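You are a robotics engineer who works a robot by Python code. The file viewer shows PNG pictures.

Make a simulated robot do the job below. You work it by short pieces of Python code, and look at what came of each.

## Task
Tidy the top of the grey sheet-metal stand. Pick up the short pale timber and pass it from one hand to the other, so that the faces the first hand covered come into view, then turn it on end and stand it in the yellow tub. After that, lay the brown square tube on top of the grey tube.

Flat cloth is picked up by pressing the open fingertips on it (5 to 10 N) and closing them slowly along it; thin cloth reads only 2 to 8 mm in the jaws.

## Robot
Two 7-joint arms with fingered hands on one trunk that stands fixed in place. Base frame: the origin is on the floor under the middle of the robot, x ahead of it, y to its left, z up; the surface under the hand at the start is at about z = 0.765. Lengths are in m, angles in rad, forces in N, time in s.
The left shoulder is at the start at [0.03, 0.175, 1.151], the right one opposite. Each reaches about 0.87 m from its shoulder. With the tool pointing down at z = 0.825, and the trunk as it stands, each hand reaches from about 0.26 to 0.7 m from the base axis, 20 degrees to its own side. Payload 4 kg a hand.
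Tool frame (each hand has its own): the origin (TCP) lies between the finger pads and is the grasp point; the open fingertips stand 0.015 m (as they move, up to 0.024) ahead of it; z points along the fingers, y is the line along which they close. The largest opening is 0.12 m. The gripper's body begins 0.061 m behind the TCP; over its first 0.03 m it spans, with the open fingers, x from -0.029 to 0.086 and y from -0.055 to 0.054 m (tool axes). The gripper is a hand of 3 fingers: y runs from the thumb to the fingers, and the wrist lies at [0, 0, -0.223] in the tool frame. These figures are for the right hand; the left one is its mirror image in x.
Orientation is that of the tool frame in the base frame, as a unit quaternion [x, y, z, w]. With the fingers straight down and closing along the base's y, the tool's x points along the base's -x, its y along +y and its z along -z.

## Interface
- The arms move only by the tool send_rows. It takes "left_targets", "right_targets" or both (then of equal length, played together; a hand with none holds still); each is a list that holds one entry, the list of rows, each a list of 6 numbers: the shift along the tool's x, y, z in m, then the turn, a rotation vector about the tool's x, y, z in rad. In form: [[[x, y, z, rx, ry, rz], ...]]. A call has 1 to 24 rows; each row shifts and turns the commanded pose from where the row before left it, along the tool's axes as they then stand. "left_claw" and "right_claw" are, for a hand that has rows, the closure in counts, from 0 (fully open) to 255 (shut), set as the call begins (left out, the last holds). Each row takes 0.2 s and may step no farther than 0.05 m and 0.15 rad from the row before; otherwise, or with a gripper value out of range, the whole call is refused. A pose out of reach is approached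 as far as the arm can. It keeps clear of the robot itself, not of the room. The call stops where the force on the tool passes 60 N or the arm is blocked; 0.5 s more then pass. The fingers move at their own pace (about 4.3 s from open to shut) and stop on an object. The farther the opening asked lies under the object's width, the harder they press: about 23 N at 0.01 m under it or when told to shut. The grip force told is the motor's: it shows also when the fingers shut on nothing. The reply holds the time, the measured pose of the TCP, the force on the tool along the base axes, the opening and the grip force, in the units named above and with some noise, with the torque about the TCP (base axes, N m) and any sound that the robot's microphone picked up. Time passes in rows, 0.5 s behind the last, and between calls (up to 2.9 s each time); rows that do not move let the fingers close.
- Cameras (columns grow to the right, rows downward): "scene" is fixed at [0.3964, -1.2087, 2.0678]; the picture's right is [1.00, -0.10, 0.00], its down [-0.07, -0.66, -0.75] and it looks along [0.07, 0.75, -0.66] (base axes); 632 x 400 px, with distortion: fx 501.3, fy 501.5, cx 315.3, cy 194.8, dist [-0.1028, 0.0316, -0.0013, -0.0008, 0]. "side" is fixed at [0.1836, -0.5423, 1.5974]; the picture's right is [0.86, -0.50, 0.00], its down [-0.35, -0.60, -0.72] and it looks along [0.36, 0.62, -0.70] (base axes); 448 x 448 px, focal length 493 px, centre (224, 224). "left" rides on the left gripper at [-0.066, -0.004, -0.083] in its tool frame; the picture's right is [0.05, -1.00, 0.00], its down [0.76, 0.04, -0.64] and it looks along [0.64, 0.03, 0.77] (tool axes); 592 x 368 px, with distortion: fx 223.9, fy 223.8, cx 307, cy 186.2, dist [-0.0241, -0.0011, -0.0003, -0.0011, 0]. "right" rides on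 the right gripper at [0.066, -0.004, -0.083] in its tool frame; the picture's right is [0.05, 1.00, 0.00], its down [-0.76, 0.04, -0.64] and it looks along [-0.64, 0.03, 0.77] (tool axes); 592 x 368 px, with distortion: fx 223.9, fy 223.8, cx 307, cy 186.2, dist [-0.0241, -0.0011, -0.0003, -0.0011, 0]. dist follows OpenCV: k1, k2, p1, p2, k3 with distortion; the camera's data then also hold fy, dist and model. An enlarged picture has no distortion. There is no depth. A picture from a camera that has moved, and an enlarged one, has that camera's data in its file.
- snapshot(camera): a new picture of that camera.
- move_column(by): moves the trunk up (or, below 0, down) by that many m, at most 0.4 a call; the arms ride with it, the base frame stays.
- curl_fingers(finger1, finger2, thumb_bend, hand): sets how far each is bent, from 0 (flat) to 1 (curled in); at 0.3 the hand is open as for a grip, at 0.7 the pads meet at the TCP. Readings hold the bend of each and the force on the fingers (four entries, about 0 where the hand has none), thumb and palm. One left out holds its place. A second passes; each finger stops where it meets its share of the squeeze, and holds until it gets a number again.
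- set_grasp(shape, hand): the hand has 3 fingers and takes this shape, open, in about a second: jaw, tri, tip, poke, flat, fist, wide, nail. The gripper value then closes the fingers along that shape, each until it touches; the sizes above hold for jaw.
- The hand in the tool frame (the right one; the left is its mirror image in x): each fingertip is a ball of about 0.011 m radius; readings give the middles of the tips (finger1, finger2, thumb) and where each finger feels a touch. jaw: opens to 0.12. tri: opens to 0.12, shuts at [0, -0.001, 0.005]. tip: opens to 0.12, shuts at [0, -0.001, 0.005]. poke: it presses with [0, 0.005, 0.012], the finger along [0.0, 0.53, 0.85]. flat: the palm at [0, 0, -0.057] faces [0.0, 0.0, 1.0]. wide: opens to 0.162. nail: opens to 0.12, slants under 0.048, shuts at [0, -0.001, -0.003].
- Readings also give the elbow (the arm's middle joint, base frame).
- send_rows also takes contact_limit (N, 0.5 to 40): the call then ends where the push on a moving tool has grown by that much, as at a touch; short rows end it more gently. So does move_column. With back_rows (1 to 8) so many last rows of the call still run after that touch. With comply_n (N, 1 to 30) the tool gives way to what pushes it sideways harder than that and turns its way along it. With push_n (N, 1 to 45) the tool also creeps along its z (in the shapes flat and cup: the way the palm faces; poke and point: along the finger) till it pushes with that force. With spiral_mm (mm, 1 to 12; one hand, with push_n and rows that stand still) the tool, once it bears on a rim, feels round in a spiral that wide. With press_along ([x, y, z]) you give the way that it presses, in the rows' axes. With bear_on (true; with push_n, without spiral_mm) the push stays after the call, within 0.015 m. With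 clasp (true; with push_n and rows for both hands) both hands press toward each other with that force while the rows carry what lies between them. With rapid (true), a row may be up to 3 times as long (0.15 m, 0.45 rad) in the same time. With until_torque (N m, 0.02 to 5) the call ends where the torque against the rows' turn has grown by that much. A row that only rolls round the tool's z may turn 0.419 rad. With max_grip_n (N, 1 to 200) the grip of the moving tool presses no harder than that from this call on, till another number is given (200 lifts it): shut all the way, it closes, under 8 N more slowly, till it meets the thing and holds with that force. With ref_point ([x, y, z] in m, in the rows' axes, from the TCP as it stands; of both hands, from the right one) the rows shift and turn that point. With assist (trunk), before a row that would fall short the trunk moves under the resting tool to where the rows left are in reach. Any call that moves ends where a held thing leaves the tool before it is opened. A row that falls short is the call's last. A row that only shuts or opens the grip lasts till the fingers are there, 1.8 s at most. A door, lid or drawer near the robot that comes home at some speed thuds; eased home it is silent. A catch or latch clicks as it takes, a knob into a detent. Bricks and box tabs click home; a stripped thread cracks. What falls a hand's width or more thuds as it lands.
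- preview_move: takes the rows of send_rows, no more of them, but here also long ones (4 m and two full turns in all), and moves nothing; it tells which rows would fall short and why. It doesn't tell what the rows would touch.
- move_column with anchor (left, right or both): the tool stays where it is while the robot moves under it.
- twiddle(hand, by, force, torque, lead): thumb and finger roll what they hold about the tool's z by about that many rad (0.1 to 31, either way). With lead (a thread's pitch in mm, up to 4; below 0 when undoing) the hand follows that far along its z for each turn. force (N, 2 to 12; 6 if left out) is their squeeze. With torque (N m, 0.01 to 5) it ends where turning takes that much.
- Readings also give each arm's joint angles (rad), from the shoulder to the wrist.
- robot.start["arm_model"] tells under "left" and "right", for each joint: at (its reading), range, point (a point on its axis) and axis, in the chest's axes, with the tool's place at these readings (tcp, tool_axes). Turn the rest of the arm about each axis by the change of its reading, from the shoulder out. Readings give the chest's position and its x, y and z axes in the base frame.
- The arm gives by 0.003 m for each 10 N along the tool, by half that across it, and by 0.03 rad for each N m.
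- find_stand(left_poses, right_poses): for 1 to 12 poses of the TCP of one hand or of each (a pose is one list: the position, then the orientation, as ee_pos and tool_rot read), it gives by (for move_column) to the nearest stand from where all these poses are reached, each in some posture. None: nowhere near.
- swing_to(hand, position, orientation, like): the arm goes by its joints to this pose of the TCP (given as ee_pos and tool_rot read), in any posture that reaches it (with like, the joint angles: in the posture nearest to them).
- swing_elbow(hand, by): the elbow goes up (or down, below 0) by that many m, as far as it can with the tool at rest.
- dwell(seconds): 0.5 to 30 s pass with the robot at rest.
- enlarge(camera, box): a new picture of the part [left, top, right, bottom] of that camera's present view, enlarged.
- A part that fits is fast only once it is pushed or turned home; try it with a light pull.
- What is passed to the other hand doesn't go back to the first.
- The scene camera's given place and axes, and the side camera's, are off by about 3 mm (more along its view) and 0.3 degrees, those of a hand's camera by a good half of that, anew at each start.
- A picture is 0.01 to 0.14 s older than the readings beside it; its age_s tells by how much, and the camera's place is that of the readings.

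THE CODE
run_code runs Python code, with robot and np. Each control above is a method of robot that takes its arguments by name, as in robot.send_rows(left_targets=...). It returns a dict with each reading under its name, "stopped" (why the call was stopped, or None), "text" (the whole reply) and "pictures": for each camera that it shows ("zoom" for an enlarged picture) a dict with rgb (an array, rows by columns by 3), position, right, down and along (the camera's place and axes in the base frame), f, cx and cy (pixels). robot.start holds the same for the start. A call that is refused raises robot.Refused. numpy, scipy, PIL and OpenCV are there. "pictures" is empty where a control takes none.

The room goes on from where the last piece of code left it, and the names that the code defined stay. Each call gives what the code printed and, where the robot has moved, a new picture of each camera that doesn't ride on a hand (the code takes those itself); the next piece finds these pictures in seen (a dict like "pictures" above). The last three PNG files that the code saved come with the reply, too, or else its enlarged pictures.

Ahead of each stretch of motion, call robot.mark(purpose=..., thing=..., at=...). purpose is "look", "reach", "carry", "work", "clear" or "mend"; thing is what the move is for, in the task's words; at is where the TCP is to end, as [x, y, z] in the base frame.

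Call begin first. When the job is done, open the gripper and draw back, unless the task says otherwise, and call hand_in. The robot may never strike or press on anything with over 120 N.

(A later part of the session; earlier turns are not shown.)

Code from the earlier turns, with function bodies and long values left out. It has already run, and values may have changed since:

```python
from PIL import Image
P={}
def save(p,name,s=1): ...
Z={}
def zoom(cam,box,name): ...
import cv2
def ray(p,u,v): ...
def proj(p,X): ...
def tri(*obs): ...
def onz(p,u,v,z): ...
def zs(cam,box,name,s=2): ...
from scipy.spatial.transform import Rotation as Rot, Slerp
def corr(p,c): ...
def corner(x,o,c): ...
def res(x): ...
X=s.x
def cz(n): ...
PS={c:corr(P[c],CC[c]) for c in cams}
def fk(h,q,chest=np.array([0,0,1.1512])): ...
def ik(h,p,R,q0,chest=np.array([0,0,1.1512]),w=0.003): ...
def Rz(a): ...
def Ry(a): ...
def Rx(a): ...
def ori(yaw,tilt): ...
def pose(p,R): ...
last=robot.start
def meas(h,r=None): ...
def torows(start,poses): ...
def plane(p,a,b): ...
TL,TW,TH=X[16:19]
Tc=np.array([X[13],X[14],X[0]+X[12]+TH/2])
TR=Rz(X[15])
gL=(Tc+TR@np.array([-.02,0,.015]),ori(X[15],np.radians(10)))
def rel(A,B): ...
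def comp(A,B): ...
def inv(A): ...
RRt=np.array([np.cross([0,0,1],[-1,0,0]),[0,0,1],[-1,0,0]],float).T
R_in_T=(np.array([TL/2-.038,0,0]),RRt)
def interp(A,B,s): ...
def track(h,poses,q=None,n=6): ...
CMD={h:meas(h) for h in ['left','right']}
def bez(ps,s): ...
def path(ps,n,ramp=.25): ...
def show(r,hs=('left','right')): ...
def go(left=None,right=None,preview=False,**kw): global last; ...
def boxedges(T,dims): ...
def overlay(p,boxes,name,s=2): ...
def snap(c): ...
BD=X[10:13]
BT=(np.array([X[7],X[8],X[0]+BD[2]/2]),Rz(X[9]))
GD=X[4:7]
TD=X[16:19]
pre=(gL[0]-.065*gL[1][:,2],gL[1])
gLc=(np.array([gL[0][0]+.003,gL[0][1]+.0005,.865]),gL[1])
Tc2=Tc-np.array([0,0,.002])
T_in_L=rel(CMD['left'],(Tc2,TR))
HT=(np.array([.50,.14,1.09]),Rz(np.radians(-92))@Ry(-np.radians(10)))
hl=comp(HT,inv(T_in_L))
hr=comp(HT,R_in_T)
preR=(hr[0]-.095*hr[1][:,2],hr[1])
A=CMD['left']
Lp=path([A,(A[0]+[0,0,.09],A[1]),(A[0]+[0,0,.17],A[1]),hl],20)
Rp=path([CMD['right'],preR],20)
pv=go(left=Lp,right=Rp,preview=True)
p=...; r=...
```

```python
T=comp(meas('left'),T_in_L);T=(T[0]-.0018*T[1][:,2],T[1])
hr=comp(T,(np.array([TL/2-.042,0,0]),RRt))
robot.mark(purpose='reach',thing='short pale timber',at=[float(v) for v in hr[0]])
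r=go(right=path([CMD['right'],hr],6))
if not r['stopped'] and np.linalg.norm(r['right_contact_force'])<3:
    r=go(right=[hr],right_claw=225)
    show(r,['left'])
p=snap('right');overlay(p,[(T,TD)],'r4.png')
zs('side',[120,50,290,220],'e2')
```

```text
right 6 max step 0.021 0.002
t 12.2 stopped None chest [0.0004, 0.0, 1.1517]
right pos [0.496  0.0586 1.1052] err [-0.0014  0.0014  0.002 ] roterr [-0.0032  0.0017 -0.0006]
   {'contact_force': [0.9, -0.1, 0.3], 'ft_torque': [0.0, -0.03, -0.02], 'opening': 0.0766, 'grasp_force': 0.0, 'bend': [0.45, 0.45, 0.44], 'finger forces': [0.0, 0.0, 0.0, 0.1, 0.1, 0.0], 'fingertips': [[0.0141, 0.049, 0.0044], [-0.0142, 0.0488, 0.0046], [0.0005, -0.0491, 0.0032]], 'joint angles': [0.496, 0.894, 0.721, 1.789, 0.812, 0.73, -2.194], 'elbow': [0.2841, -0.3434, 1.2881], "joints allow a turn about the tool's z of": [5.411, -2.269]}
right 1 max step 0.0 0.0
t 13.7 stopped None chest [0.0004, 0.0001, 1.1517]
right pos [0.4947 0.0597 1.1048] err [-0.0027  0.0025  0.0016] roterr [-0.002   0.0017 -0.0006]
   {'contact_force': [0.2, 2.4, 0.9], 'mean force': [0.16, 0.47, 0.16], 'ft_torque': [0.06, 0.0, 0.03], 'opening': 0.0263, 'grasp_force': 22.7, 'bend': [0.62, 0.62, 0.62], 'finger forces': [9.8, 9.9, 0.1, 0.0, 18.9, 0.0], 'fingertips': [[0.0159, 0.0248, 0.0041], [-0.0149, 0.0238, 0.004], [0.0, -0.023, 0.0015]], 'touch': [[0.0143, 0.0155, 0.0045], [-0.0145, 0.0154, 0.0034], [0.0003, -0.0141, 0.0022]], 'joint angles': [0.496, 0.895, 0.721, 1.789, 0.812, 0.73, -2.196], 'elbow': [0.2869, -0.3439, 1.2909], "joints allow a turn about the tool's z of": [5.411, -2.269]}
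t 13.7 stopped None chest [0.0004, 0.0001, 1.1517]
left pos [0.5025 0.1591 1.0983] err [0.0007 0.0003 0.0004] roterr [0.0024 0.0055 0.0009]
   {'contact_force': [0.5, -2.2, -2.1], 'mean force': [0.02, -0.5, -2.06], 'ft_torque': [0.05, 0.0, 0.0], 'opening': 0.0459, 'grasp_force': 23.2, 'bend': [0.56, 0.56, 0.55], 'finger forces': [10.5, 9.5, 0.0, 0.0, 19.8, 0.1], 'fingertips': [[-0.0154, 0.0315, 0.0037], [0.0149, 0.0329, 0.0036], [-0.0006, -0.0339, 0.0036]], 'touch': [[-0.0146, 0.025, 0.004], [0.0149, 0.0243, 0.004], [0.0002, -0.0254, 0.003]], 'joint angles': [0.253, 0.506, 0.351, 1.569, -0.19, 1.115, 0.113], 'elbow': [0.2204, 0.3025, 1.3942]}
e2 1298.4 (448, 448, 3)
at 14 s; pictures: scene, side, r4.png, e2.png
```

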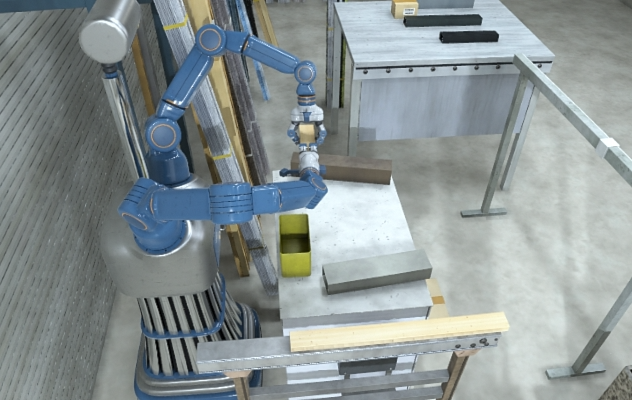

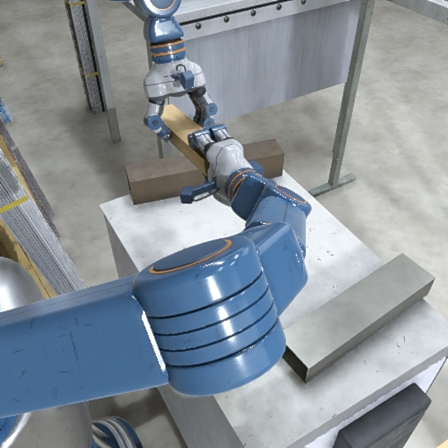

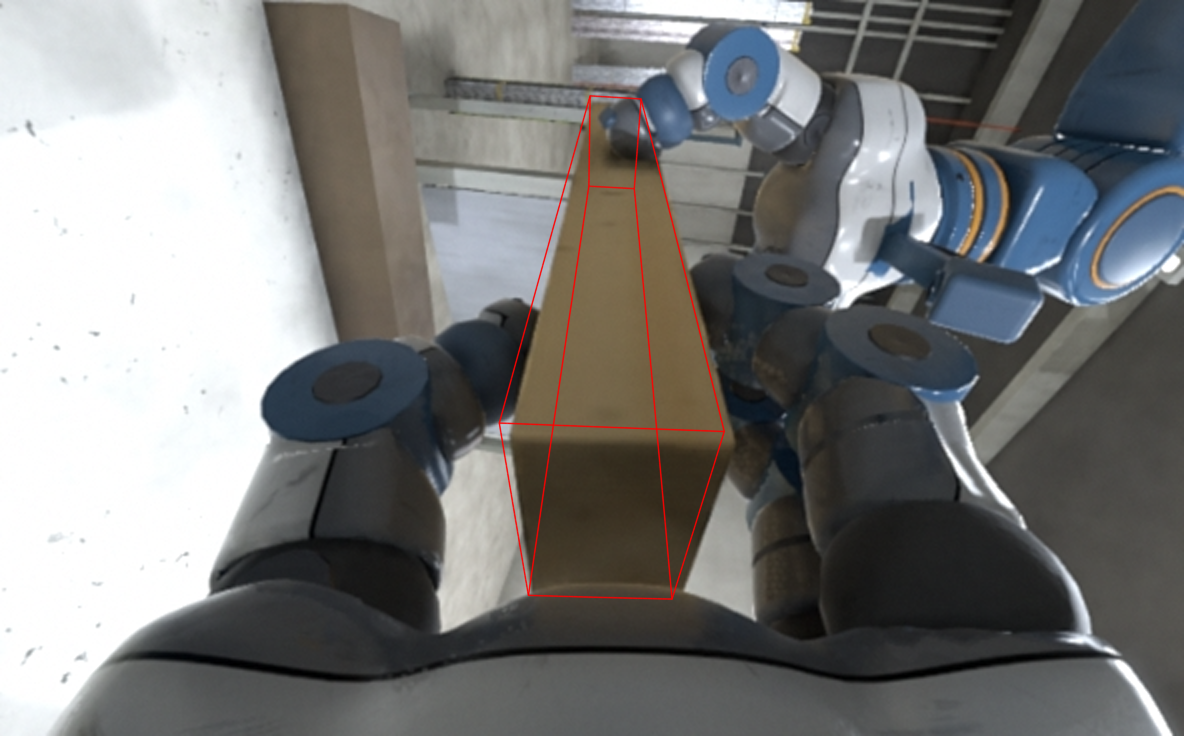

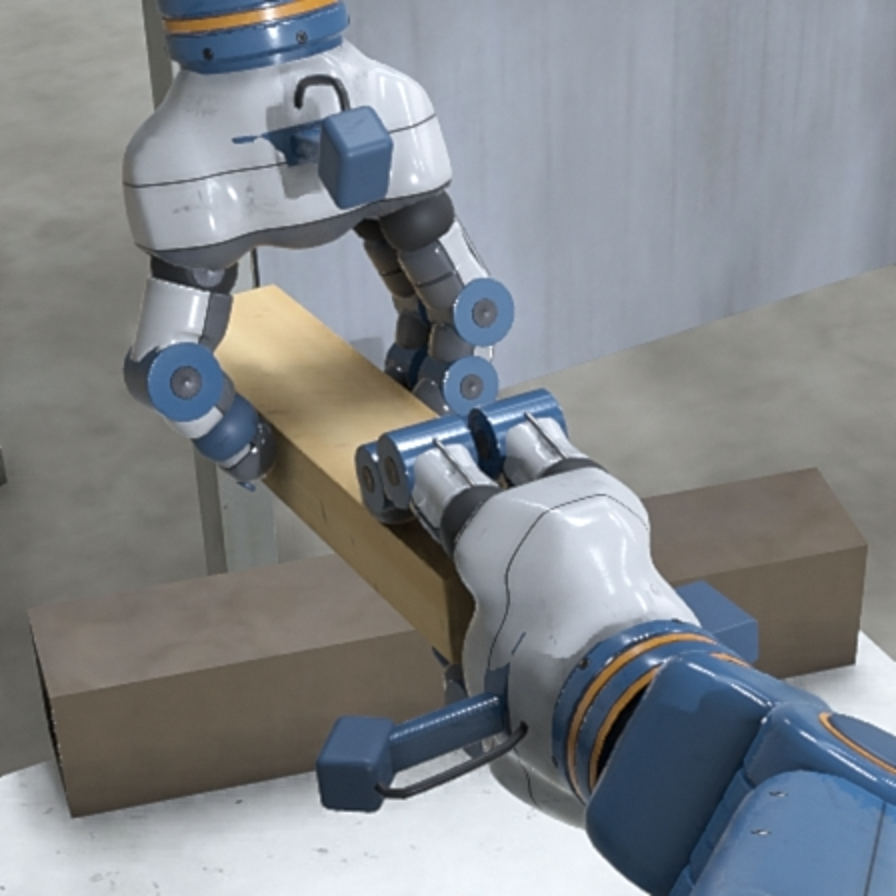

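```python
A=CMD['left'];Lw=(np.array([.57,.32,1.14]),ori(np.radians(-35),np.radians(32)))
Lp=path([A,(A[0]+[0,.02,.07],A[1]),(A[0]+[0,.04,.11],A[1]),Lw],13)
pv=go(left=Lp,preview=True)
robot.mark(purpose='clear',thing='short pale timber',at=[float(v) for v in Lw[0]])
r=go(left=[A],left_claw=90)
show(r,['right'])
if not r['stopped'] and r['right_opening']>.02:
    r=go(left=Lp,left_claw=20)
    show(r,['right'])
p=snap('right');overlay(p,[(T,TD)],'r5.png')
zs('side',[120,50,290,220],'e3')
```

```text
left 13 max step 0.033 0.12
every row is in reach
left fingertips at the last pose, as now bent (base frame): [[0.601, 0.337, 1.144], [0.581, 0.353, 1.129], [0.552, 0.291, 1.137]]
left 1 max step 0.0 0.0
t 15.1 stopped None chest [0.0004, 0.0001, 1.1517]
left pos [0.5033 0.1591 1.099 ] err [0.0015 0.0003 0.0011] roterr [0.0024 0.0055 0.0009]
   {'contact_force': [0.6, 0.0, 0.4], 'mean force': [0.1, -1.0, -0.64], 'ft_torque': [0.01, 0.04, 0.0], 'opening': 0.0772, 'grasp_force': 0.1, 'bend': [0.45, 0.44, 0.44], 'finger forces': [0.1, 0.1, 0.1, 0.0, 0.1, 0.0], 'fingertips': [[-0.0144, 0.0493, 0.0056], [0.0147, 0.0476, 0.0052], [-0.0001, -0.0518, 0.0028]], 'joint angles': [0.257, 0.504, 0.351, 1.571, -0.188, 1.115, 0.11], 'elbow': [0.2176, 0.3013, 1.396], "joints allow a turn about the tool's z of": [3.665, -3.84]}
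t 15.1 stopped None chest [0.0004, 0.0001, 1.1517]
right pos [0.4954 0.0578 1.104 ] err [-0.002   0.0006  0.0008] roterr [-0.0104  0.0016 -0.0034]
   {'contact_force': [0.6, 0.6, 0.2], 'mean force': [-0.16, 0.9, -0.13], 'ft_torque': [-0.16, 0.01, -0.01], 'opening': 0.0265, 'grasp_force': 23.2, 'bend': [0.61, 0.61, 0.62], 'finger forces': [9.5, 9.6, 0.1, 0.0, 21.0, 0.0], 'fingertips': [[0.0155, 0.0237, 0.0051], [-0.0141, 0.024, 0.0044], [-0.0001, -0.0219, 0.0025]], 'touch': [[0.0155, 0.0166, 0.0041], [-0.0152, 0.016, 0.0034], [0.0, -0.0139, 0.0024]], 'joint angles': [0.494, 0.892, 0.717, 1.787, 0.808, 0.73, -2.19], 'elbow': [0.2838, -0.3419, 1.2905]}
left 13 max step 0.033 0.12
t 18.3 stopped None chest [0.0005, 0.0002, 1.151]
left pos [0.5717 0.3205 1.1408] err [0.0017 0.0005 0.0008] roterr [-0.0008  0.0001  0.002 ]
   {'contact_force': [0.1, -0.8, -0.4], 'ft_torque': [-0.03, -0.01, 0.0], 'opening': 0.1129, 'grasp_force': 0.1, 'bend': [0.33, 0.33, 0.33], 'finger forces': [0.0, 0.0, 0.0, 0.0, 0.0, 0.0], 'fingertips': [[-0.0146, 0.0665, 0.0052], [0.0158, 0.066, 0.0053], [0.0006, -0.068, 0.0039]], 'joint angles': [0.454, 0.398, 0.211, 1.466, 0.042, 0.85, 0.583], 'elbow': [0.1788, 0.3367, 1.4033], "joints allow a turn about the tool's z of": [4.189, -2.618]}
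the left forearm leant on something, up to 33 N 
t 18.3 stopped None chest [0.0005, 0.0002, 1.151]
right pos [0.4955 0.0579 1.104 ] err [-0.0019  0.0007  0.0008] roterr [-0.0104  0.0016 -0.0034]
   {'contact_force': [0.3, -0.1, 0.8], 'ft_torque': [-0.15, 0.02, 0.04], 'opening': 0.0268, 'grasp_force': 23.2, 'bend': [0.61, 0.61, 0.62], 'finger forces': [10.1, 10.0, 0.1, 0.0, 21.9, 0.0], 'fingertips': [[0.0155, 0.0237, 0.0051], [-0.0141, 0.024, 0.0044], [-0.0001, -0.0219, 0.0025]], 'touch': [[0.0154, 0.016, 0.0035], [-0.0145, 0.0158, 0.0043], [-0.0002, -0.0137, 0.0034]], 'joint angles': [0.492, 0.89, 0.717, 1.787, 0.808, 0.73, -2.189], 'elbow': [0.2838, -0.3419, 1.2905]}
the left forearm leant on something, up to 33 N 
e3 1298.4 (448, 448, 3)
at 18 s; pictures: scene, side, r5.png, e3.png
```

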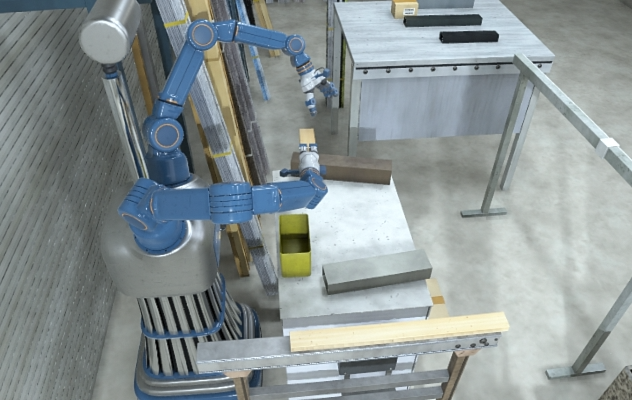

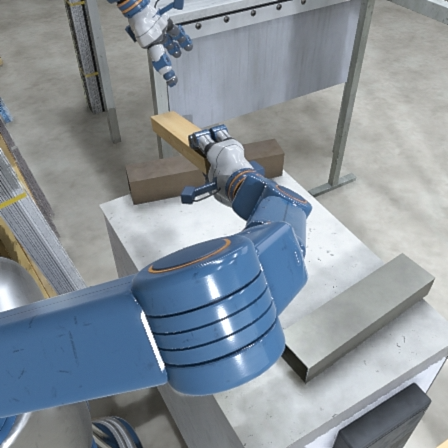

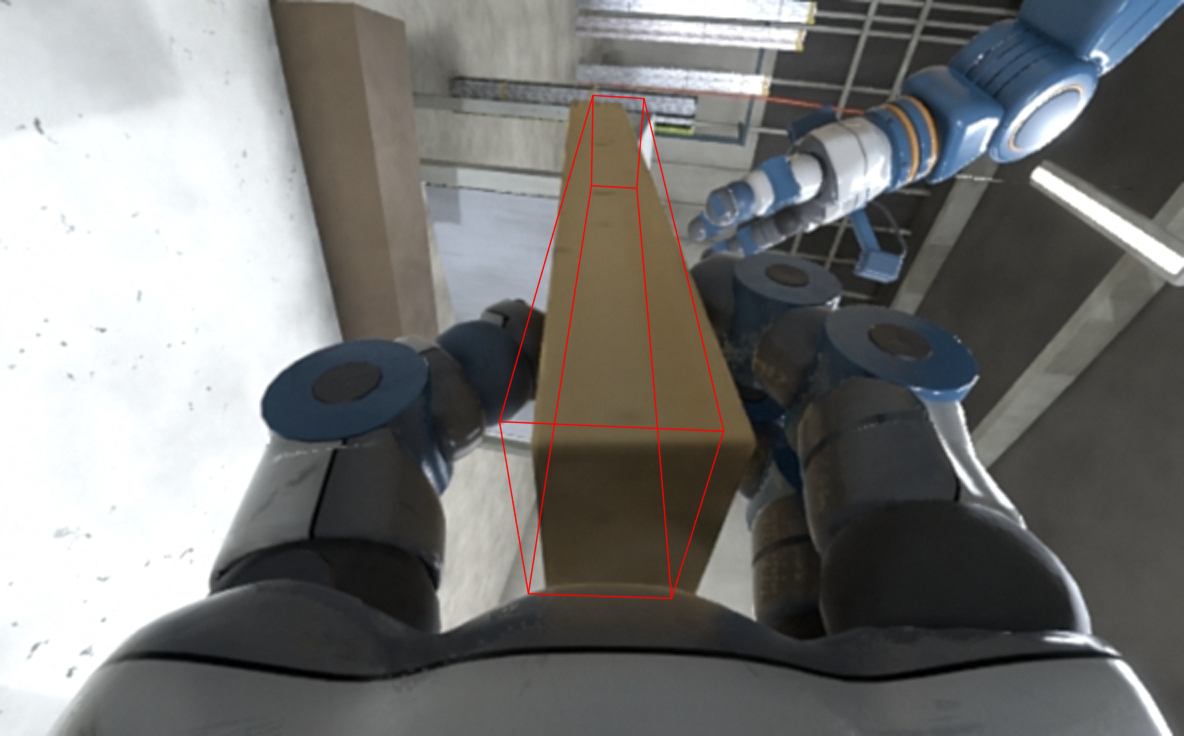

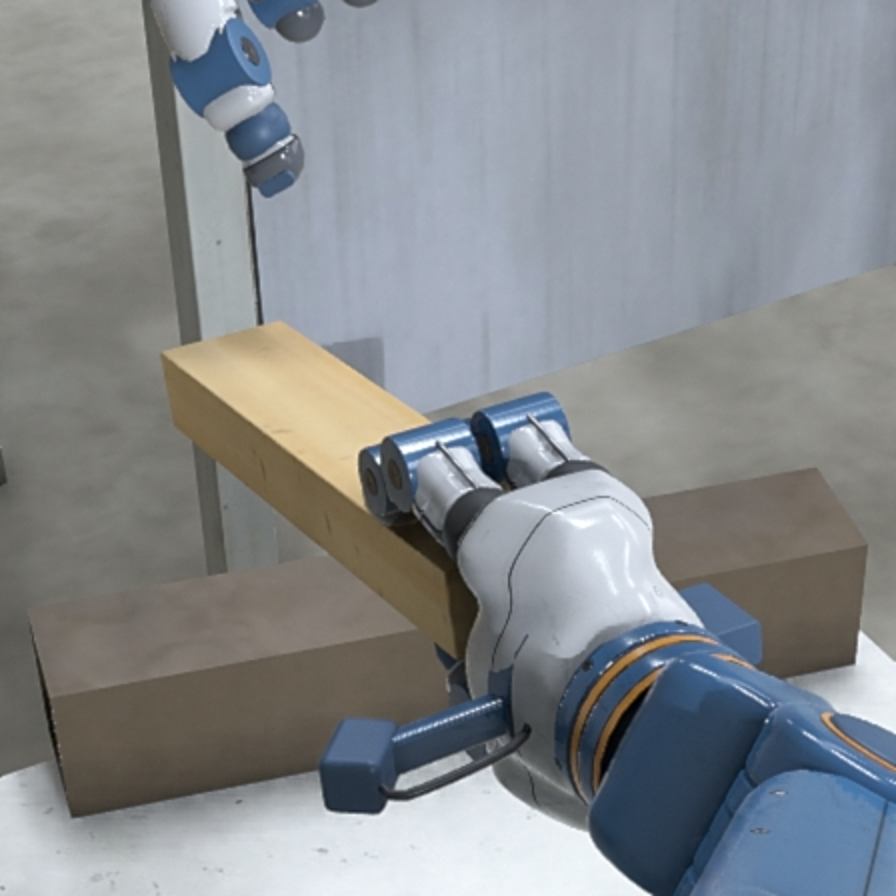

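```python
print(last['text'])
zs('scene',[120,0,280,100],'f1')
p=snap('scene');a=np.asarray(p['rgb']).astype(int);b=np.asarray(P['scene']['rgb']).astype(int)
d=np.clip(np.abs(a-b)*4,0,255).astype(np.uint8);Image.fromarray(d).resize((1264,800)).save('diff.png')
p=snap('left');Z['l5']=p;save(p,'l5.png',2)
```

```text
time: 18.3
left_ee_pos: [0.5717, 0.3205, 1.1408]
left_tool_rot: [0.288, 0.917, -0.083, 0.263]
left_contact_force: [0.1, -0.8, -0.4]
left_ft_torque: [-0.03, -0.01, 0.0]
left_opening: 0.1129
left_grasp_force: 0.1
left_shape: jaw
left_bend: [0.33, 0.33, 0.33]
left_finger forces: [0.0, 0.0, 0.0, 0.0, 0.0, 0.0]
left_fingertips: [[-0.0146, 0.0665, 0.0052], [0.0158, 0.066, 0.0053], [0.0006, -0.068, 0.0039]]
left_joint angles: [0.454, 0.398, 0.211, 1.466, 0.042, 0.85, 0.583]
left_elbow: [0.1788, 0.3367, 1.4033]
right_ee_pos: [0.4955, 0.0579, 1.104]
right_tool_rot: [0.018, 0.768, 0.64, 0.01]
right_contact_force: [0.3, -0.1, 0.8]
right_ft_torque: [-0.15, 0.02, 0.04]
right_opening: 0.0268
right_grasp_force: 23.2
right_shape: jaw
right_bend: [0.61, 0.61, 0.62]
right_finger forces: [10.1, 10.0, 0.1, 0.0, 21.9, 0.0]
right_fingertips: [[0.0155, 0.0237, 0.0051], [-0.0141, 0.024, 0.0044], [-0.0001, -0.0219, 0.0025]]
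right_touch: [[0.0154, 0.016, 0.0035], [-0.0145, 0.0158, 0.0043], [-0.0002, -0.0137, 0.0034]]
right_joint angles: [0.492, 0.89, 0.717, 1.787, 0.808, 0.73, -2.189]
right_elbow: [0.2838, -0.3419, 1.2905]
left joints allow a turn about the tool's z of: [4.189, -2.618]
the left forearm leant on something, up to 33 N
trunk travel left (down, up): [-0.213, 0.327]
chest position: [0.0005, 0.0002, 1.151]
chest axes: [[1.0, 0.0, -0.0007], [0.0, 1.0, -0.0001], [0.0007, 0.0001, 1.0]]
f1 1888.6 (396, 632, 3)
at 18 s; pictures: f1.png, diff.png, l5.png
```

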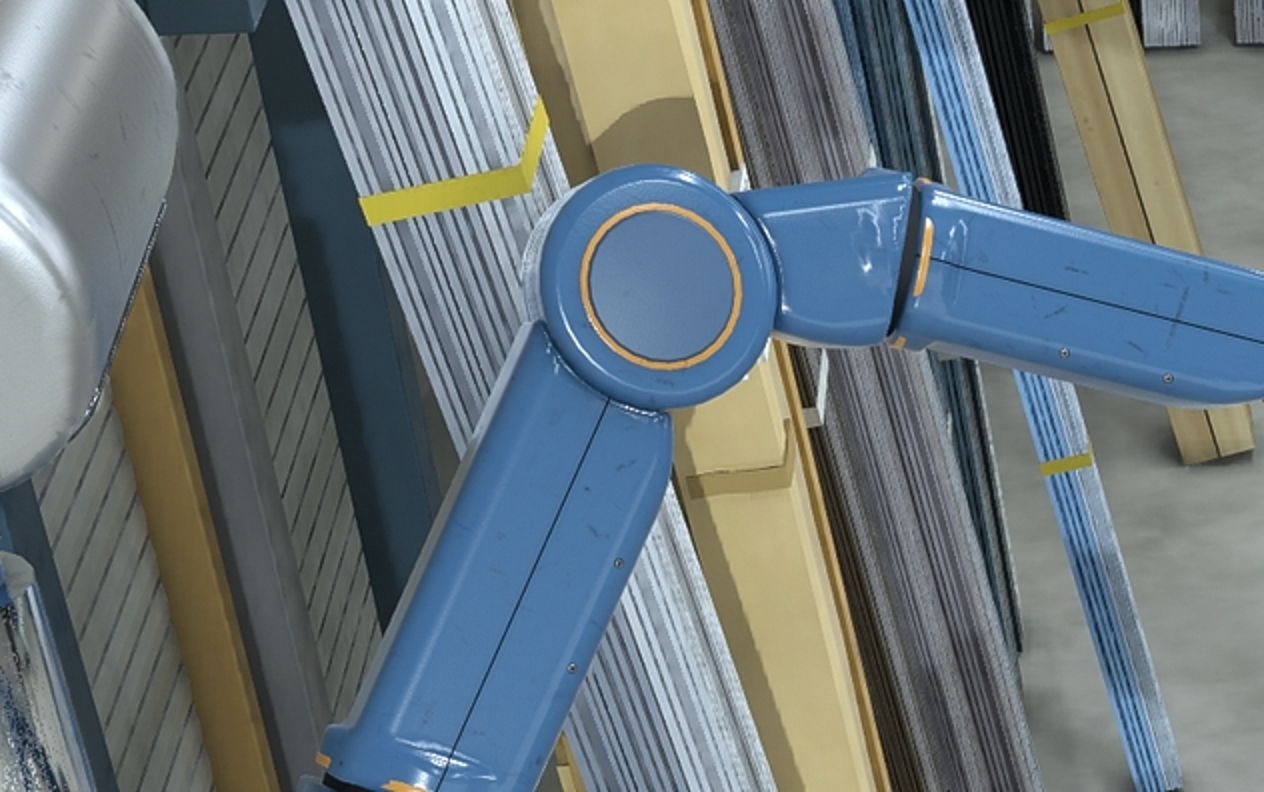

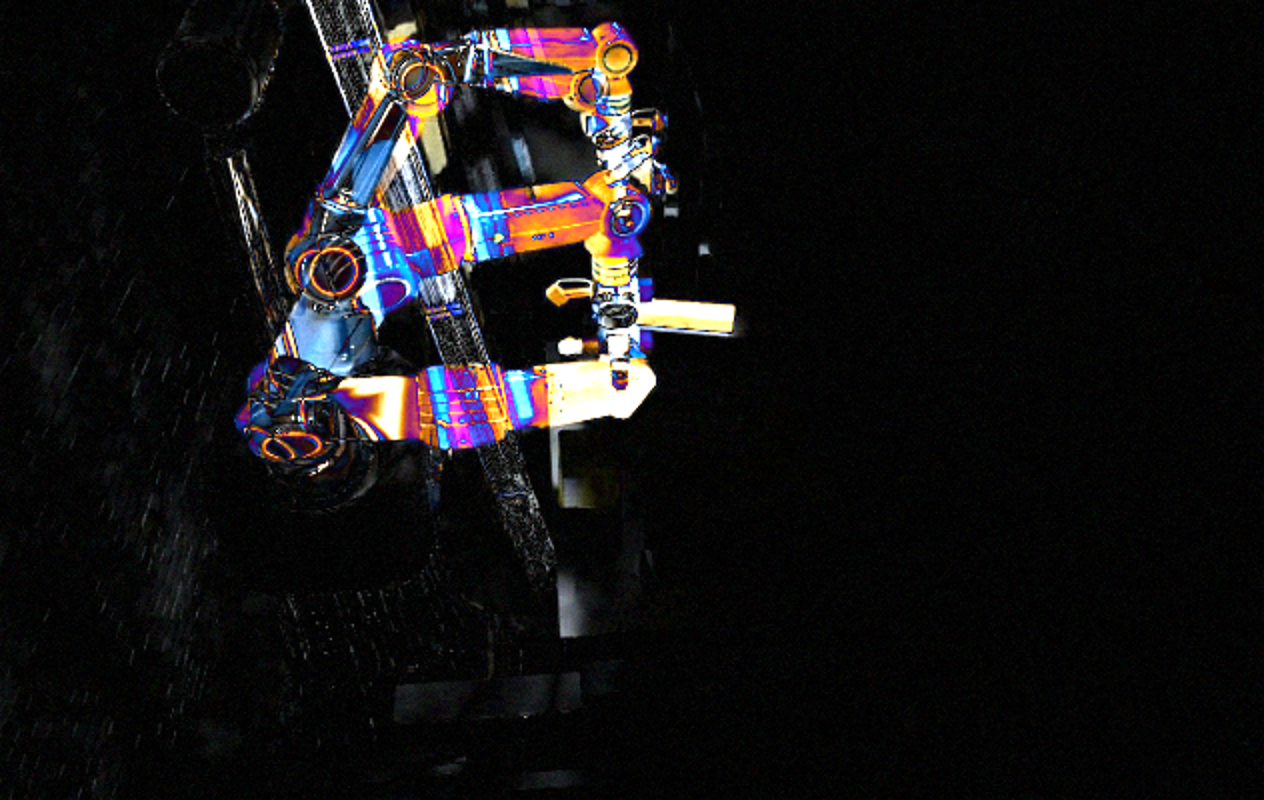

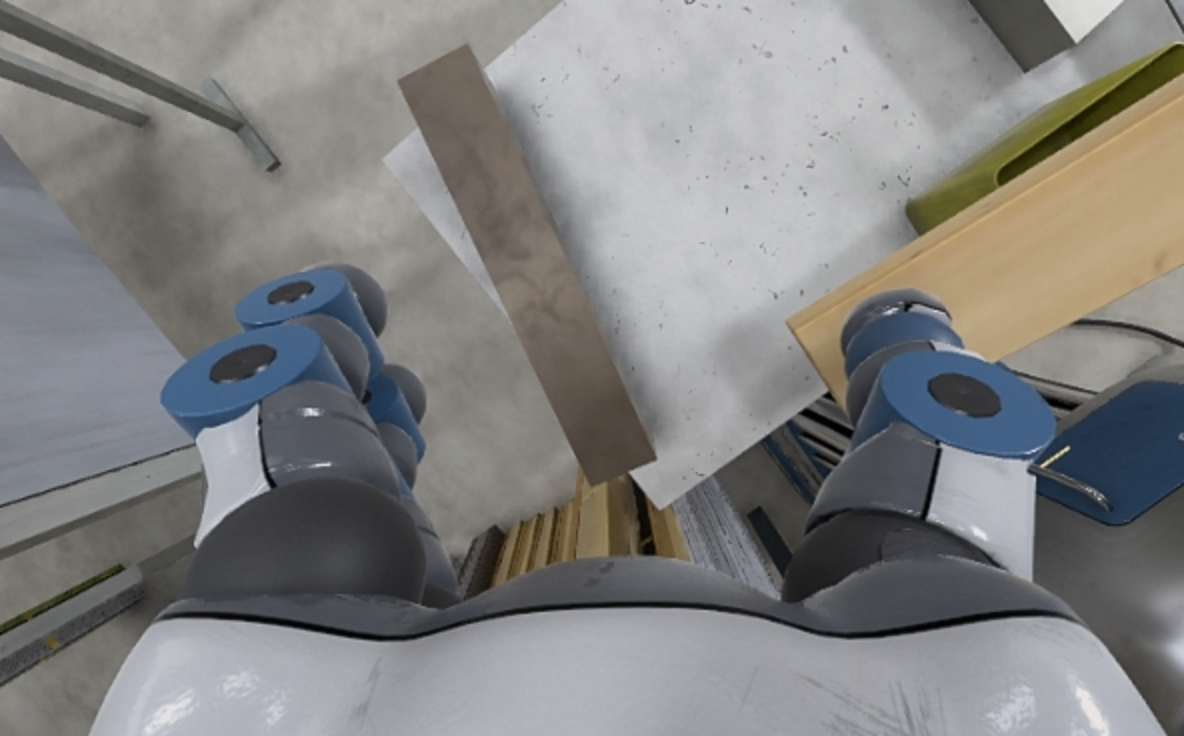

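```python
p=snap('scene')
A_=np.asarray(P['scene']['rgb']).astype(np.uint8);B_=np.asarray(p['rgb']).astype(np.uint8)
def up(im,box,s=8):return cv2.resize(im[box[1]:box[3],box[0]:box[2]],None,fx=s,fy=s,interpolation=cv2.INTER_CUBIC)
b1=(145,0,205,45);b2=(195,135,255,180)
Image.fromarray(np.vstack([np.hstack([up(A_,b1),up(B_,b1)]),np.hstack([up(A_,b2),up(B_,b2)])])).save('cmp.png')
ps=snap('side');save(ps,'side5.png',2)
print('mid strap, -y front corner (start)',tri((PS['scene'],451/2,315/2),(PS['left'],612/2,404/2)))
print('mid strap, +y front corner (start)',tri((PS['scene'],460/2,305/2),(PS['left'],544/2,406/2)))
```

```text
mid strap, -y front corner (start) (array([0.202 , 0.3624, 0.889 ]), array([0.0039, 0.0039]))
mid strap, +y front corner (start) (array([0.2042, 0.4417, 0.8693]), array([0.0121, 0.0121]))
at 18 s; pictures: cmp.png, side5.png
```

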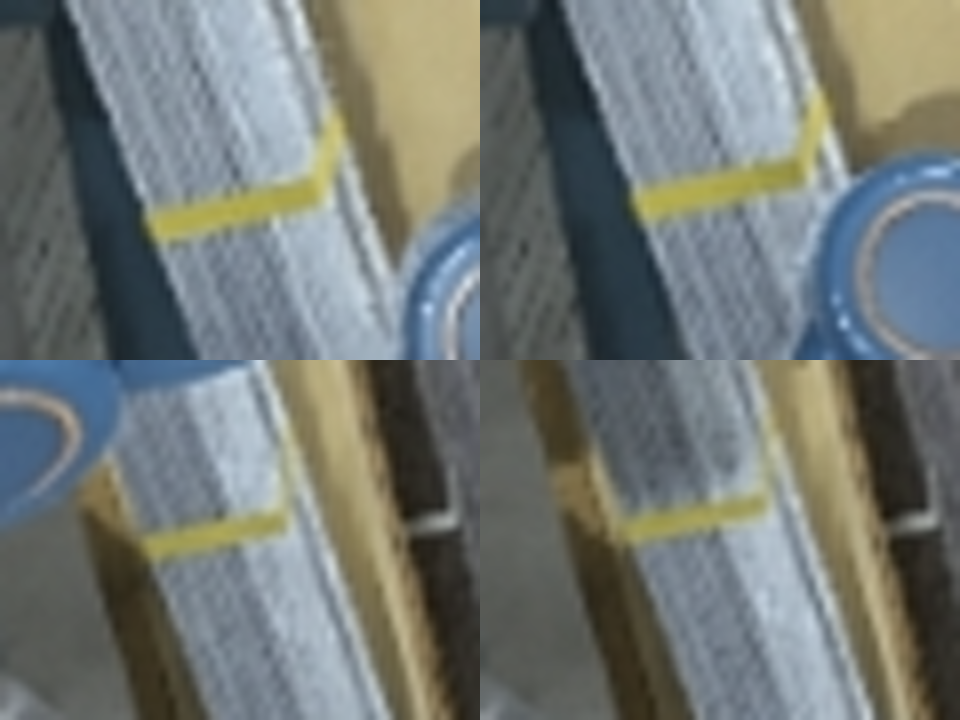

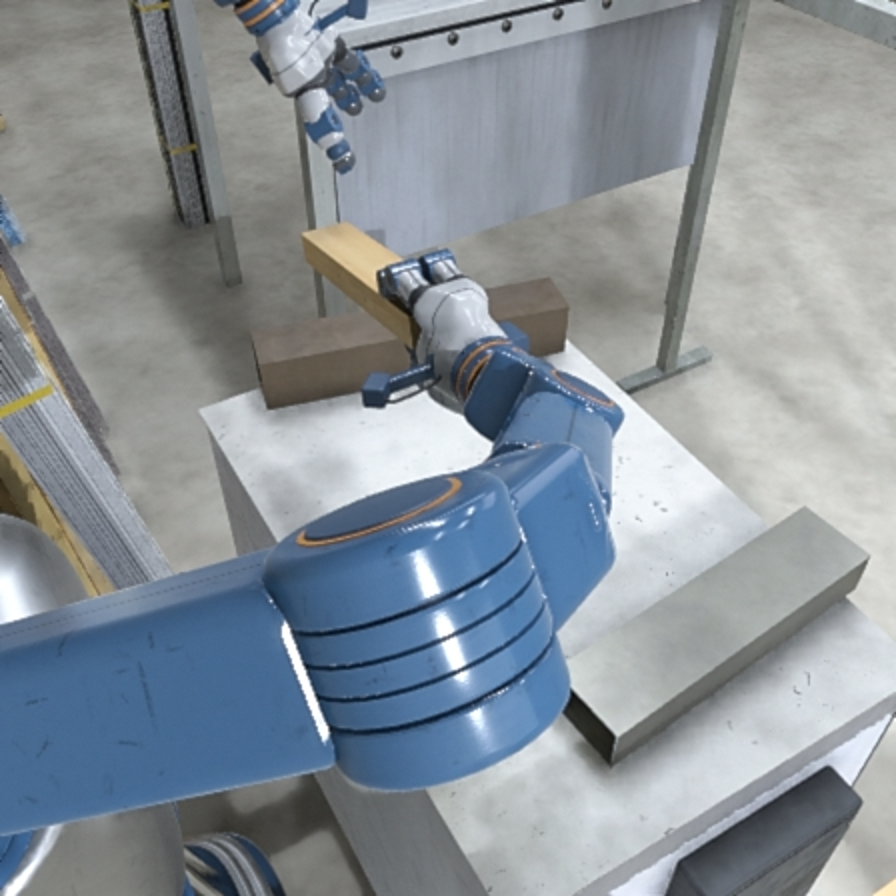

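```python
def ony(p,u,v,y):
    o,d=ray(p,u,v);return o+d*(y-o[1])/d[1]
E1=ony(PS['scene'],195+283/8,135+(520-360)/8,.362);E2=ony(PS['scene'],145+318/8,193/8,.362)
print('edge before',E1,E2)
print('edge now',onz(PS['scene'],195+(765-480)/8,135+(503-360)/8,E1[2]),onz(PS['scene'],145+(803-480)/8,174/8,E2[2]))
print('tri now',tri((PS['scene'],195+(765-480)/8,135+(503-360)/8),(PS['side'],50/2,392/2)))
def dl(p):
    u=(E2-E1)/np.linalg.norm(E2-E1);return np.linalg.norm(np.cross(p-E1,u))
def clearance(q):
    _,_,pts=fk('left',q);ax=np.cross(pts[3]-pts[1],pts[5]-pts[3]);ax/=np.linalg.norm(ax)
    return round(min(dl(pts[3]+s*ax) for s in(-.045,0,.045)),3),round(min(dl(pts[1]+s*(pts[3]-pts[1])) for s in np.linspace(0,1,8)),3)
print('now',clearance(last['left_joint angles']),'start',clearance(robot.start['left_joint angles']),'handover',clearance([0.255, 0.504, 0.351, 1.569, -0.19, 1.117, 0.112]),'pick',clearance([0.332, 1.049, -0.108, 1.061, -0.182, 0.771, 1.056]),clearance([0.302, 0.871, -0.108, 1.192, -0.194, 0.822, 1.066]))
TILT=np.radians(40)
gB=(np.array([X[7],X[8],.821])-.003*BT[1][:,0],ori(X[9],TILT))
preB=(gB[0]+[0,0,.085],gB[1])
A=CMD['left']
Lp=path([A,(A[0]+[.07,-.02,-.01],A[1]),(preB[0]+[.02,-.01,.12],preB[1]),preB],20)
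for o in track('left',Lp+[gB],n=1):print(o,clearance(o[0]))
B=CMD['right'];over=(np.array([.452,-.022,1.135]),ori(-np.pi/2,0))
Rp=path([B,(np.array([.475,.02,1.145]),interp(B,over,.5)[1]),over],20)
for o,pp in zip(track('right',Rp,n=1),Rp):print(o,pp[0]+.211*pp[1][:,2])
pv=go(left=Lp,right=Rp,preview=True)
```

```text
edge before [0.2198 0.362  0.9036] [0.1314 0.362  1.4331]
edge now [0.2203 0.3757 0.9036] [0.1314 0.3814 1.4331]
tri now (array([0.2179, 0.3929, 0.8882]), array([0.0022, 0.0022]))
now (np.float64(0.03), np.float64(0.049)) start (np.float64(0.077), np.float64(0.105)) handover (np.float64(0.08), np.float64(0.09)) pick (np.float64(0.134), np.float64(0.108)) (np.float64(0.12), np.float64(0.101))
(array([0.45, 0.4 , 0.21, 1.46, 0.04, 0.85, 0.58]), np.float64(0.0), array([0.179, 0.336, 1.404])) (np.float64(0.03), np.float64(0.05))
(array([0.45, 0.42, 0.21, 1.45, 0.04, 0.85, 0.59]), np.float64(0.0), array([0.184, 0.336, 1.401])) (np.float64(0.035), np.float64(0.052))
(array([0.43, 0.44, 0.21, 1.42, 0.03, 0.85, 0.6 ]), np.float64(0.0), array([0.191, 0.335, 1.397])) (np.float64(0.041), np.float64(0.056))
(array([0.42, 0.48, 0.2 , 1.39, 0.02, 0.83, 0.62]), np.float64(0.0), array([0.201, 0.335, 1.39 ])) (np.float64(0.05), np.float64(0.059))
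(array([0.41, 0.52, 0.19, 1.36, 0.02, 0.81, 0.65]), np.float64(0.0), array([0.211, 0.335, 1.382])) (np.float64(0.059), np.float64(0.063))
(array([0.4 , 0.55, 0.18, 1.34, 0.02, 0.76, 0.67]), np.float64(0.0), array([0.221, 0.336, 1.374])) (np.float64(0.065), np.float64(0.068))
(array([0.41, 0.59, 0.17, 1.34, 0.02, 0.7 , 0.68]), np.float64(0.0), array([0.228, 0.337, 1.366])) (np.float64(0.072), np.float64(0.07))
(array([0.41, 0.62, 0.16, 1.35, 0.03, 0.64, 0.7 ]), np.float64(0.0), array([0.235, 0.339, 1.359])) (np.float64(0.077), np.float64(0.073))
(array([0.42, 0.64, 0.16, 1.35, 0.04, 0.58, 0.71]), np.float64(0.0), array([0.24 , 0.342, 1.351])) (np.float64(0.079), np.float64(0.072))
(array([0.43, 0.67, 0.15, 1.36, 0.05, 0.52, 0.71]), np.float64(0.0), array([0.245, 0.344, 1.343])) (np.float64(0.083), np.float64(0.072))
(array([0.45, 0.7 , 0.15, 1.37, 0.06, 0.46, 0.71]), np.float64(0.0), array([0.25 , 0.348, 1.335])) (np.float64(0.086), np.float64(0.07))
(array([0.46, 0.73, 0.16, 1.38, 0.07, 0.41, 0.71]), np.float64(0.0), array([0.254, 0.351, 1.326])) (np.float64(0.09), np.float64(0.069))
(array([0.48, 0.76, 0.17, 1.39, 0.08, 0.36, 0.7 ]), np.float64(0.0), array([0.258, 0.356, 1.317])) (np.float64(0.093), np.float64(0.068))
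(array([0.5 , 0.79, 0.18, 1.4 , 0.08, 0.31, 0.69]), np.float64(0.0), array([0.261, 0.36 , 1.307])) (np.float64(0.095), np.float64(0.066))
(array([0.53, 0.82, 0.19, 1.4 , 0.09, 0.27, 0.68]), np.float64(0.0), array([0.264, 0.365, 1.296])) (np.float64(0.096), np.float64(0.062))
(array([0.55, 0.85, 0.21, 1.4 , 0.09, 0.23, 0.66]), np.float64(0.0), array([0.266, 0.37 , 1.286])) (np.float64(0.098), np.float64(0.06))
(array([0.57, 0.87, 0.22, 1.4 , 0.08, 0.21, 0.65]), np.float64(0.0), array([0.268, 0.374, 1.278])) (np.float64(0.099), np.float64(0.057))
(array([0.58, 0.89, 0.23, 1.4 , 0.08, 0.2 , 0.64]), np.float64(0.0), array([0.268, 0.376, 1.272])) (np.float64(0.1), np.float64(0.057))
(array([0.59, 0.9 , 0.23, 1.4 , 0.08, 0.19, 0.63]), np.float64(0.0), array([0.269, 0.378, 1.268])) (np.float64(0.1), np.float64(0.055))
(array([0.59, 0.91, 0.24, 1.4 , 0.08, 0.18, 0.63]), np.float64(0.0), array([0.269, 0.378, 1.267])) (np.float64(0.101), np.float64(0.056))
(array([0.67, 1.11, 0.29, 1.29, 0.04, 0.11, 0.56]), np.float64(0.0), array([0.282, 0.39 , 1.198])) (np.float64(0.102), np.float64(0.049))
(array([ 0.49,  0.89,  0.72,  1.78,  0.81,  0.73, -2.19]), np.float64(0.0), array([ 0.284, -0.343,  1.29 ])) [0.506  0.2642 1.0663]
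(array([ 0.49,  0.87,  0.71,  1.81,  0.83,  0.7 , -2.17]), np.float64(0.0), array([ 0.279, -0.343,  1.297])) [0.5094 0.2616 1.0633]
(array([ 0.49,  0.82,  0.71,  1.85,  0.85,  0.66, -2.13]), np.float64(0.0), array([ 0.272, -0.343,  1.311])) [0.5148 0.2568 1.0581]
(array([ 0.48,  0.76,  0.7 ,  1.89,  0.88,  0.6 , -2.06]), np.float64(0.0), array([ 0.261, -0.34 ,  1.329])) [0.5217 0.2491 1.0503]
(array([ 0.45,  0.67,  0.67,  1.94,  0.91,  0.54, -1.96]), np.float64(0.0), array([ 0.246, -0.333,  1.352])) [0.5292 0.2376 1.0397]
(array([ 0.39,  0.58,  0.62,  1.98,  0.91,  0.48, -1.82]), np.float64(0.0), array([ 0.229, -0.32 ,  1.377])) [0.5358 0.2228 1.0274]
(array([ 0.29,  0.5 ,  0.53,  2.01,  0.87,  0.44, -1.64]), np.float64(0.0), array([ 0.213, -0.304,  1.4  ])) [0.5403 0.2062 1.0147]
(array([ 0.16,  0.42,  0.41,  2.02,  0.78,  0.42, -1.4 ]), np.float64(0.0), array([ 0.197, -0.286,  1.419])) [0.5425 0.1878 1.002 ]
(array([-0.01,  0.37,  0.26,  2.01,  0.64,  0.42, -1.13]), np.float64(0.0001), array([ 0.183, -0.267,  1.435])) [0.5425 0.1679 0.9895]
(array([-0.19,  0.34,  0.1 ,  2.  ,  0.46,  0.44, -0.83]), np.float64(0.0001), array([ 0.171, -0.25 ,  1.445])) [0.5401 0.1467 0.9774]
(array([-0.36,  0.33, -0.05,  1.97,  0.29,  0.49, -0.54]), np.float64(0.0), array([ 0.163, -0.234,  1.453])) [0.5353 0.1246 0.9662]
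(array([-0.49,  0.34, -0.16,  1.93,  0.15,  0.57, -0.29]), np.float64(0.0), array([ 0.158, -0.22 ,  1.457])) [0.5281 0.1019 0.9559]
(array([-0.59,  0.35, -0.25,  1.89,  0.04,  0.66, -0.09]), np.float64(0.0), array([ 0.157, -0.207,  1.459])) [0.5187 0.0787 0.9467]
(array([-0.67,  0.38, -0.31,  1.84, -0.03,  0.77,  0.08]), np.float64(0.0), array([ 0.159, -0.194,  1.459])) [0.5071 0.0555 0.9389]
(array([-0.72,  0.42, -0.35,  1.78, -0.08,  0.88,  0.21]), np.float64(0.0), array([ 0.164, -0.18 ,  1.458])) [0.4935 0.0325 0.9326]
(array([-0.75,  0.46, -0.39,  1.72, -0.1 ,  0.98,  0.3 ]), np.float64(0.0), array([ 0.169, -0.168,  1.456])) [0.4797 0.0122 0.9283]
(array([-0.77,  0.5 , -0.41,  1.68, -0.11,  1.06,  0.37]), np.float64(0.0), array([ 0.175, -0.158,  1.453])) [ 0.4681 -0.0031  0.9259]
(array([-0.77,  0.52, -0.42,  1.64, -0.11,  1.11,  0.41]), np.float64(0.0), array([ 0.179, -0.15 ,  1.45 ])) [ 0.4593 -0.0137  0.9247]
(array([-0.78,  0.54, -0.43,  1.62, -0.11,  1.15,  0.43]), np.float64(0.0), array([ 0.182, -0.146,  1.448])) [ 0.4538 -0.0199  0.9241]
(array([-0.78,  0.54, -0.43,  1.62, -0.11,  1.16,  0.44]), np.float64(0.0), array([ 0.183, -0.145,  1.447])) [ 0.452 -0.022  0.924]
left 20 max step 0.018 0.042
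right 20 max step 0.007 0.131
every row is in reach
left fingertips at the last pose, as now bent (base frame): [[0.681, 0.423, 0.912], [0.659, 0.428, 0.893], [0.638, 0.295, 0.903]]
right fingertips at the last pose, as now bent (base frame): [[0.475, -0.007, 1.13], [0.475, -0.037, 1.13], [0.429, -0.022, 1.133]]
at 18 s; pictures: scene, side
```

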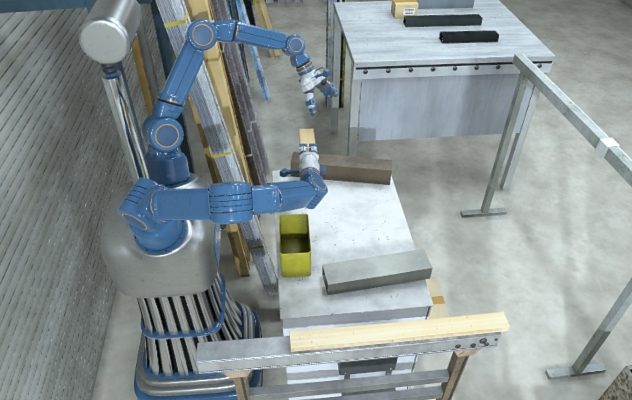

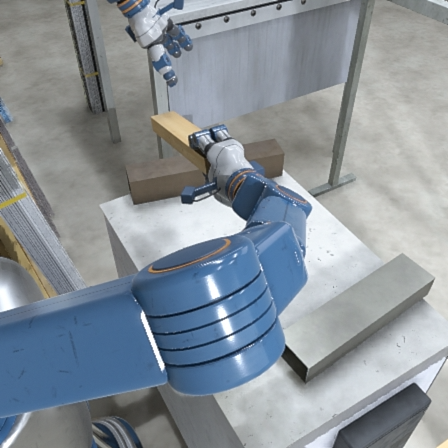

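```python
def trackq(h,q,poses,n=2,chest=np.array([0,0,1.1512])):
    q=np.array(q,float);A=fk(h,q,chest)[:2];out=[]
    for B in poses:
        for s in np.linspace(0,1,n+1)[1:]: q,e=ik(h,*interp(A,B,s),q,chest)
        A=B;out.append((q.copy(),e))
    return out
qh=[0.255, 0.504, 0.351, 1.569, -0.19, 1.117, 0.112]
A=gLc;o=trackq('left',[0.332, 1.049, -0.108, 1.061, -0.182, 0.771, 1.056],path([A,(A[0]+[0,0,.09],A[1]),(A[0]+[0,0,.17],A[1]),hl],20),1);print(o[-1][0],qh,fk('left',o[-1][0])[2][3])
A=hl;o=trackq('left',qh,path([A,(A[0]+[0,.02,.07],A[1]),(A[0]+[0,.04,.11],A[1]),Lw],13),1);print(o[-1][0],last['left_joint angles'],fk('left',o[-1][0])[2][3])
o=trackq('right',robot.start['right_joint angles'],path([meas('right',robot.start),preR],20),1);print(o[-1][0],[0.649, 0.763, 0.672, 1.759, 0.742, 0.981, -2.154],fk('right',o[-1][0])[2][3])
def jac(h,q):
    p,R,_=fk(h,q);J=np.zeros((6,7))
    for i in range(7):
        d=np.zeros(7);d[i]=1e-5;p2,R2,_=fk(h,q+d);J[:,i]=np.r_[p2-p,Rot.from_matrix(R2@R.T).as_rotvec()]/1e-5
    return J
def swing(q,steps):
    q=np.array(q,float);T=fk('left',q)[:2];out=[];prev=None
    for k in range(steps):
        n=np.linalg.svd(jac('left',q))[2][-1]
        if prev is None:
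            if fk('left',q+.01*n)[2][3][1]>fk('left',q)[2][3][1]:n=-n
        elif n@prev<0:n=-n
        prev=n;q,_=ik('left',*T,q+.12*n);out.append(q)
    return out
for q in swing(last['left_joint angles'],11):
    o=trackq('left',q,Lp+[gB],1)
    print(q.round(2),fk('left',q)[2][3],np.array(clearance(q)),'->',o[-1][0].round(2),fk('left',o[-1][0])[2][3],np.array(clearance(o[-1][0])))
```

```text
[ 0.2523  0.5032  0.344   1.5731 -0.1832  1.1095  0.1035] [0.255, 0.504, 0.351, 1.569, -0.19, 1.117, 0.112] [0.2167 0.3029 1.3977]
[0.4381 0.3976 0.1859 1.4712 0.0591 0.8461 0.5678] [0.454, 0.398, 0.211, 1.466, 0.042, 0.85, 0.583] [0.1785 0.3342 1.4054]
[ 0.6524  0.7684  0.679   1.7569  0.7379  0.9765 -2.1496] [0.649, 0.763, 0.672, 1.759, 0.742, 0.981, -2.154] [ 0.2431 -0.3769  1.3117]
[0.39 0.39 0.13 1.47 0.09 0.85 0.55] [0.1797 0.3296 1.4075] [0.03  0.054] -> [0.66 1.11 0.28 1.29 0.13 0.11 0.48] [0.2833 0.3879 1.1992] [0.103 0.051]
[0.33 0.39 0.04 1.47 0.14 0.85 0.52] [0.1816 0.3235 1.41  ] [0.03 0.06] -> [0.65 1.1  0.26 1.29 0.22 0.11 0.4 ] [0.2845 0.3862 1.2004] [0.104 0.053]
[ 0.27  0.39 -0.04  1.47  0.19  0.86  0.48] [0.1836 0.3174 1.4122] [0.033 0.066] -> [0.64 1.1  0.24 1.29 0.32 0.12 0.31] [0.2858 0.3843 1.2017] [0.104 0.055]
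[ 0.21  0.39 -0.13  1.47  0.24  0.86  0.45] [0.1858 0.3112 1.4143] [0.036 0.072] -> [0.63 1.1  0.23 1.29 0.41 0.12 0.23] [0.2872 0.3823 1.2031] [0.105 0.056]
[ 0.15  0.4  -0.21  1.47  0.28  0.87  0.42] [0.188  0.3049 1.4161] [0.04  0.078] -> [0.62 1.1  0.2  1.29 0.52 0.12 0.14] [0.2887 0.38   1.2046] [0.106 0.058]
[ 0.09  0.4  -0.3   1.47  0.33  0.88  0.38] [0.1905 0.2984 1.4177] [0.045 0.085] -> [0.6  1.1  0.18 1.29 0.62 0.13 0.05] [0.2905 0.3773 1.2062] [0.107 0.061]
[ 0.03  0.41 -0.38  1.47  0.38  0.89  0.35] [0.1931 0.2917 1.4191] [0.05  0.091] -> [ 0.58  1.09  0.15  1.29  0.74  0.14 -0.05] [0.2927 0.3739 1.2081] [0.108 0.064]
[-0.03  0.42 -0.47  1.47  0.43  0.9   0.32] [0.1959 0.2848 1.4203] [0.057 0.098] -> [ 0.56  1.09  0.11  1.29  0.86  0.16 -0.14] [0.2954 0.3696 1.2104] [0.109 0.067]
[-0.09  0.44 -0.55  1.47  0.48  0.91  0.29] [0.199  0.2776 1.4212] [0.064 0.105] -> [ 0.53  1.09  0.06  1.29  1.    0.18 -0.25] [0.2991 0.3635 1.2132] [0.112 0.073]
[-0.14  0.45 -0.63  1.47  0.53  0.93  0.25] [0.2024 0.27   1.4218] [0.071 0.112] -> [ 0.48  1.09 -0.02  1.29  1.16  0.22 -0.35] [0.3046 0.354  1.2169] [0.116 0.081]
[-0.2   0.47 -0.72  1.47  0.59  0.94  0.22] [0.206  0.2621 1.4221] [0.079 0.119] -> [ 0.42  1.09 -0.14  1.29  1.32  0.28 -0.44] [0.3127 0.3394 1.221 ] [0.123 0.092]
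at 18 s; pictures: none, as the robot has not moved
```

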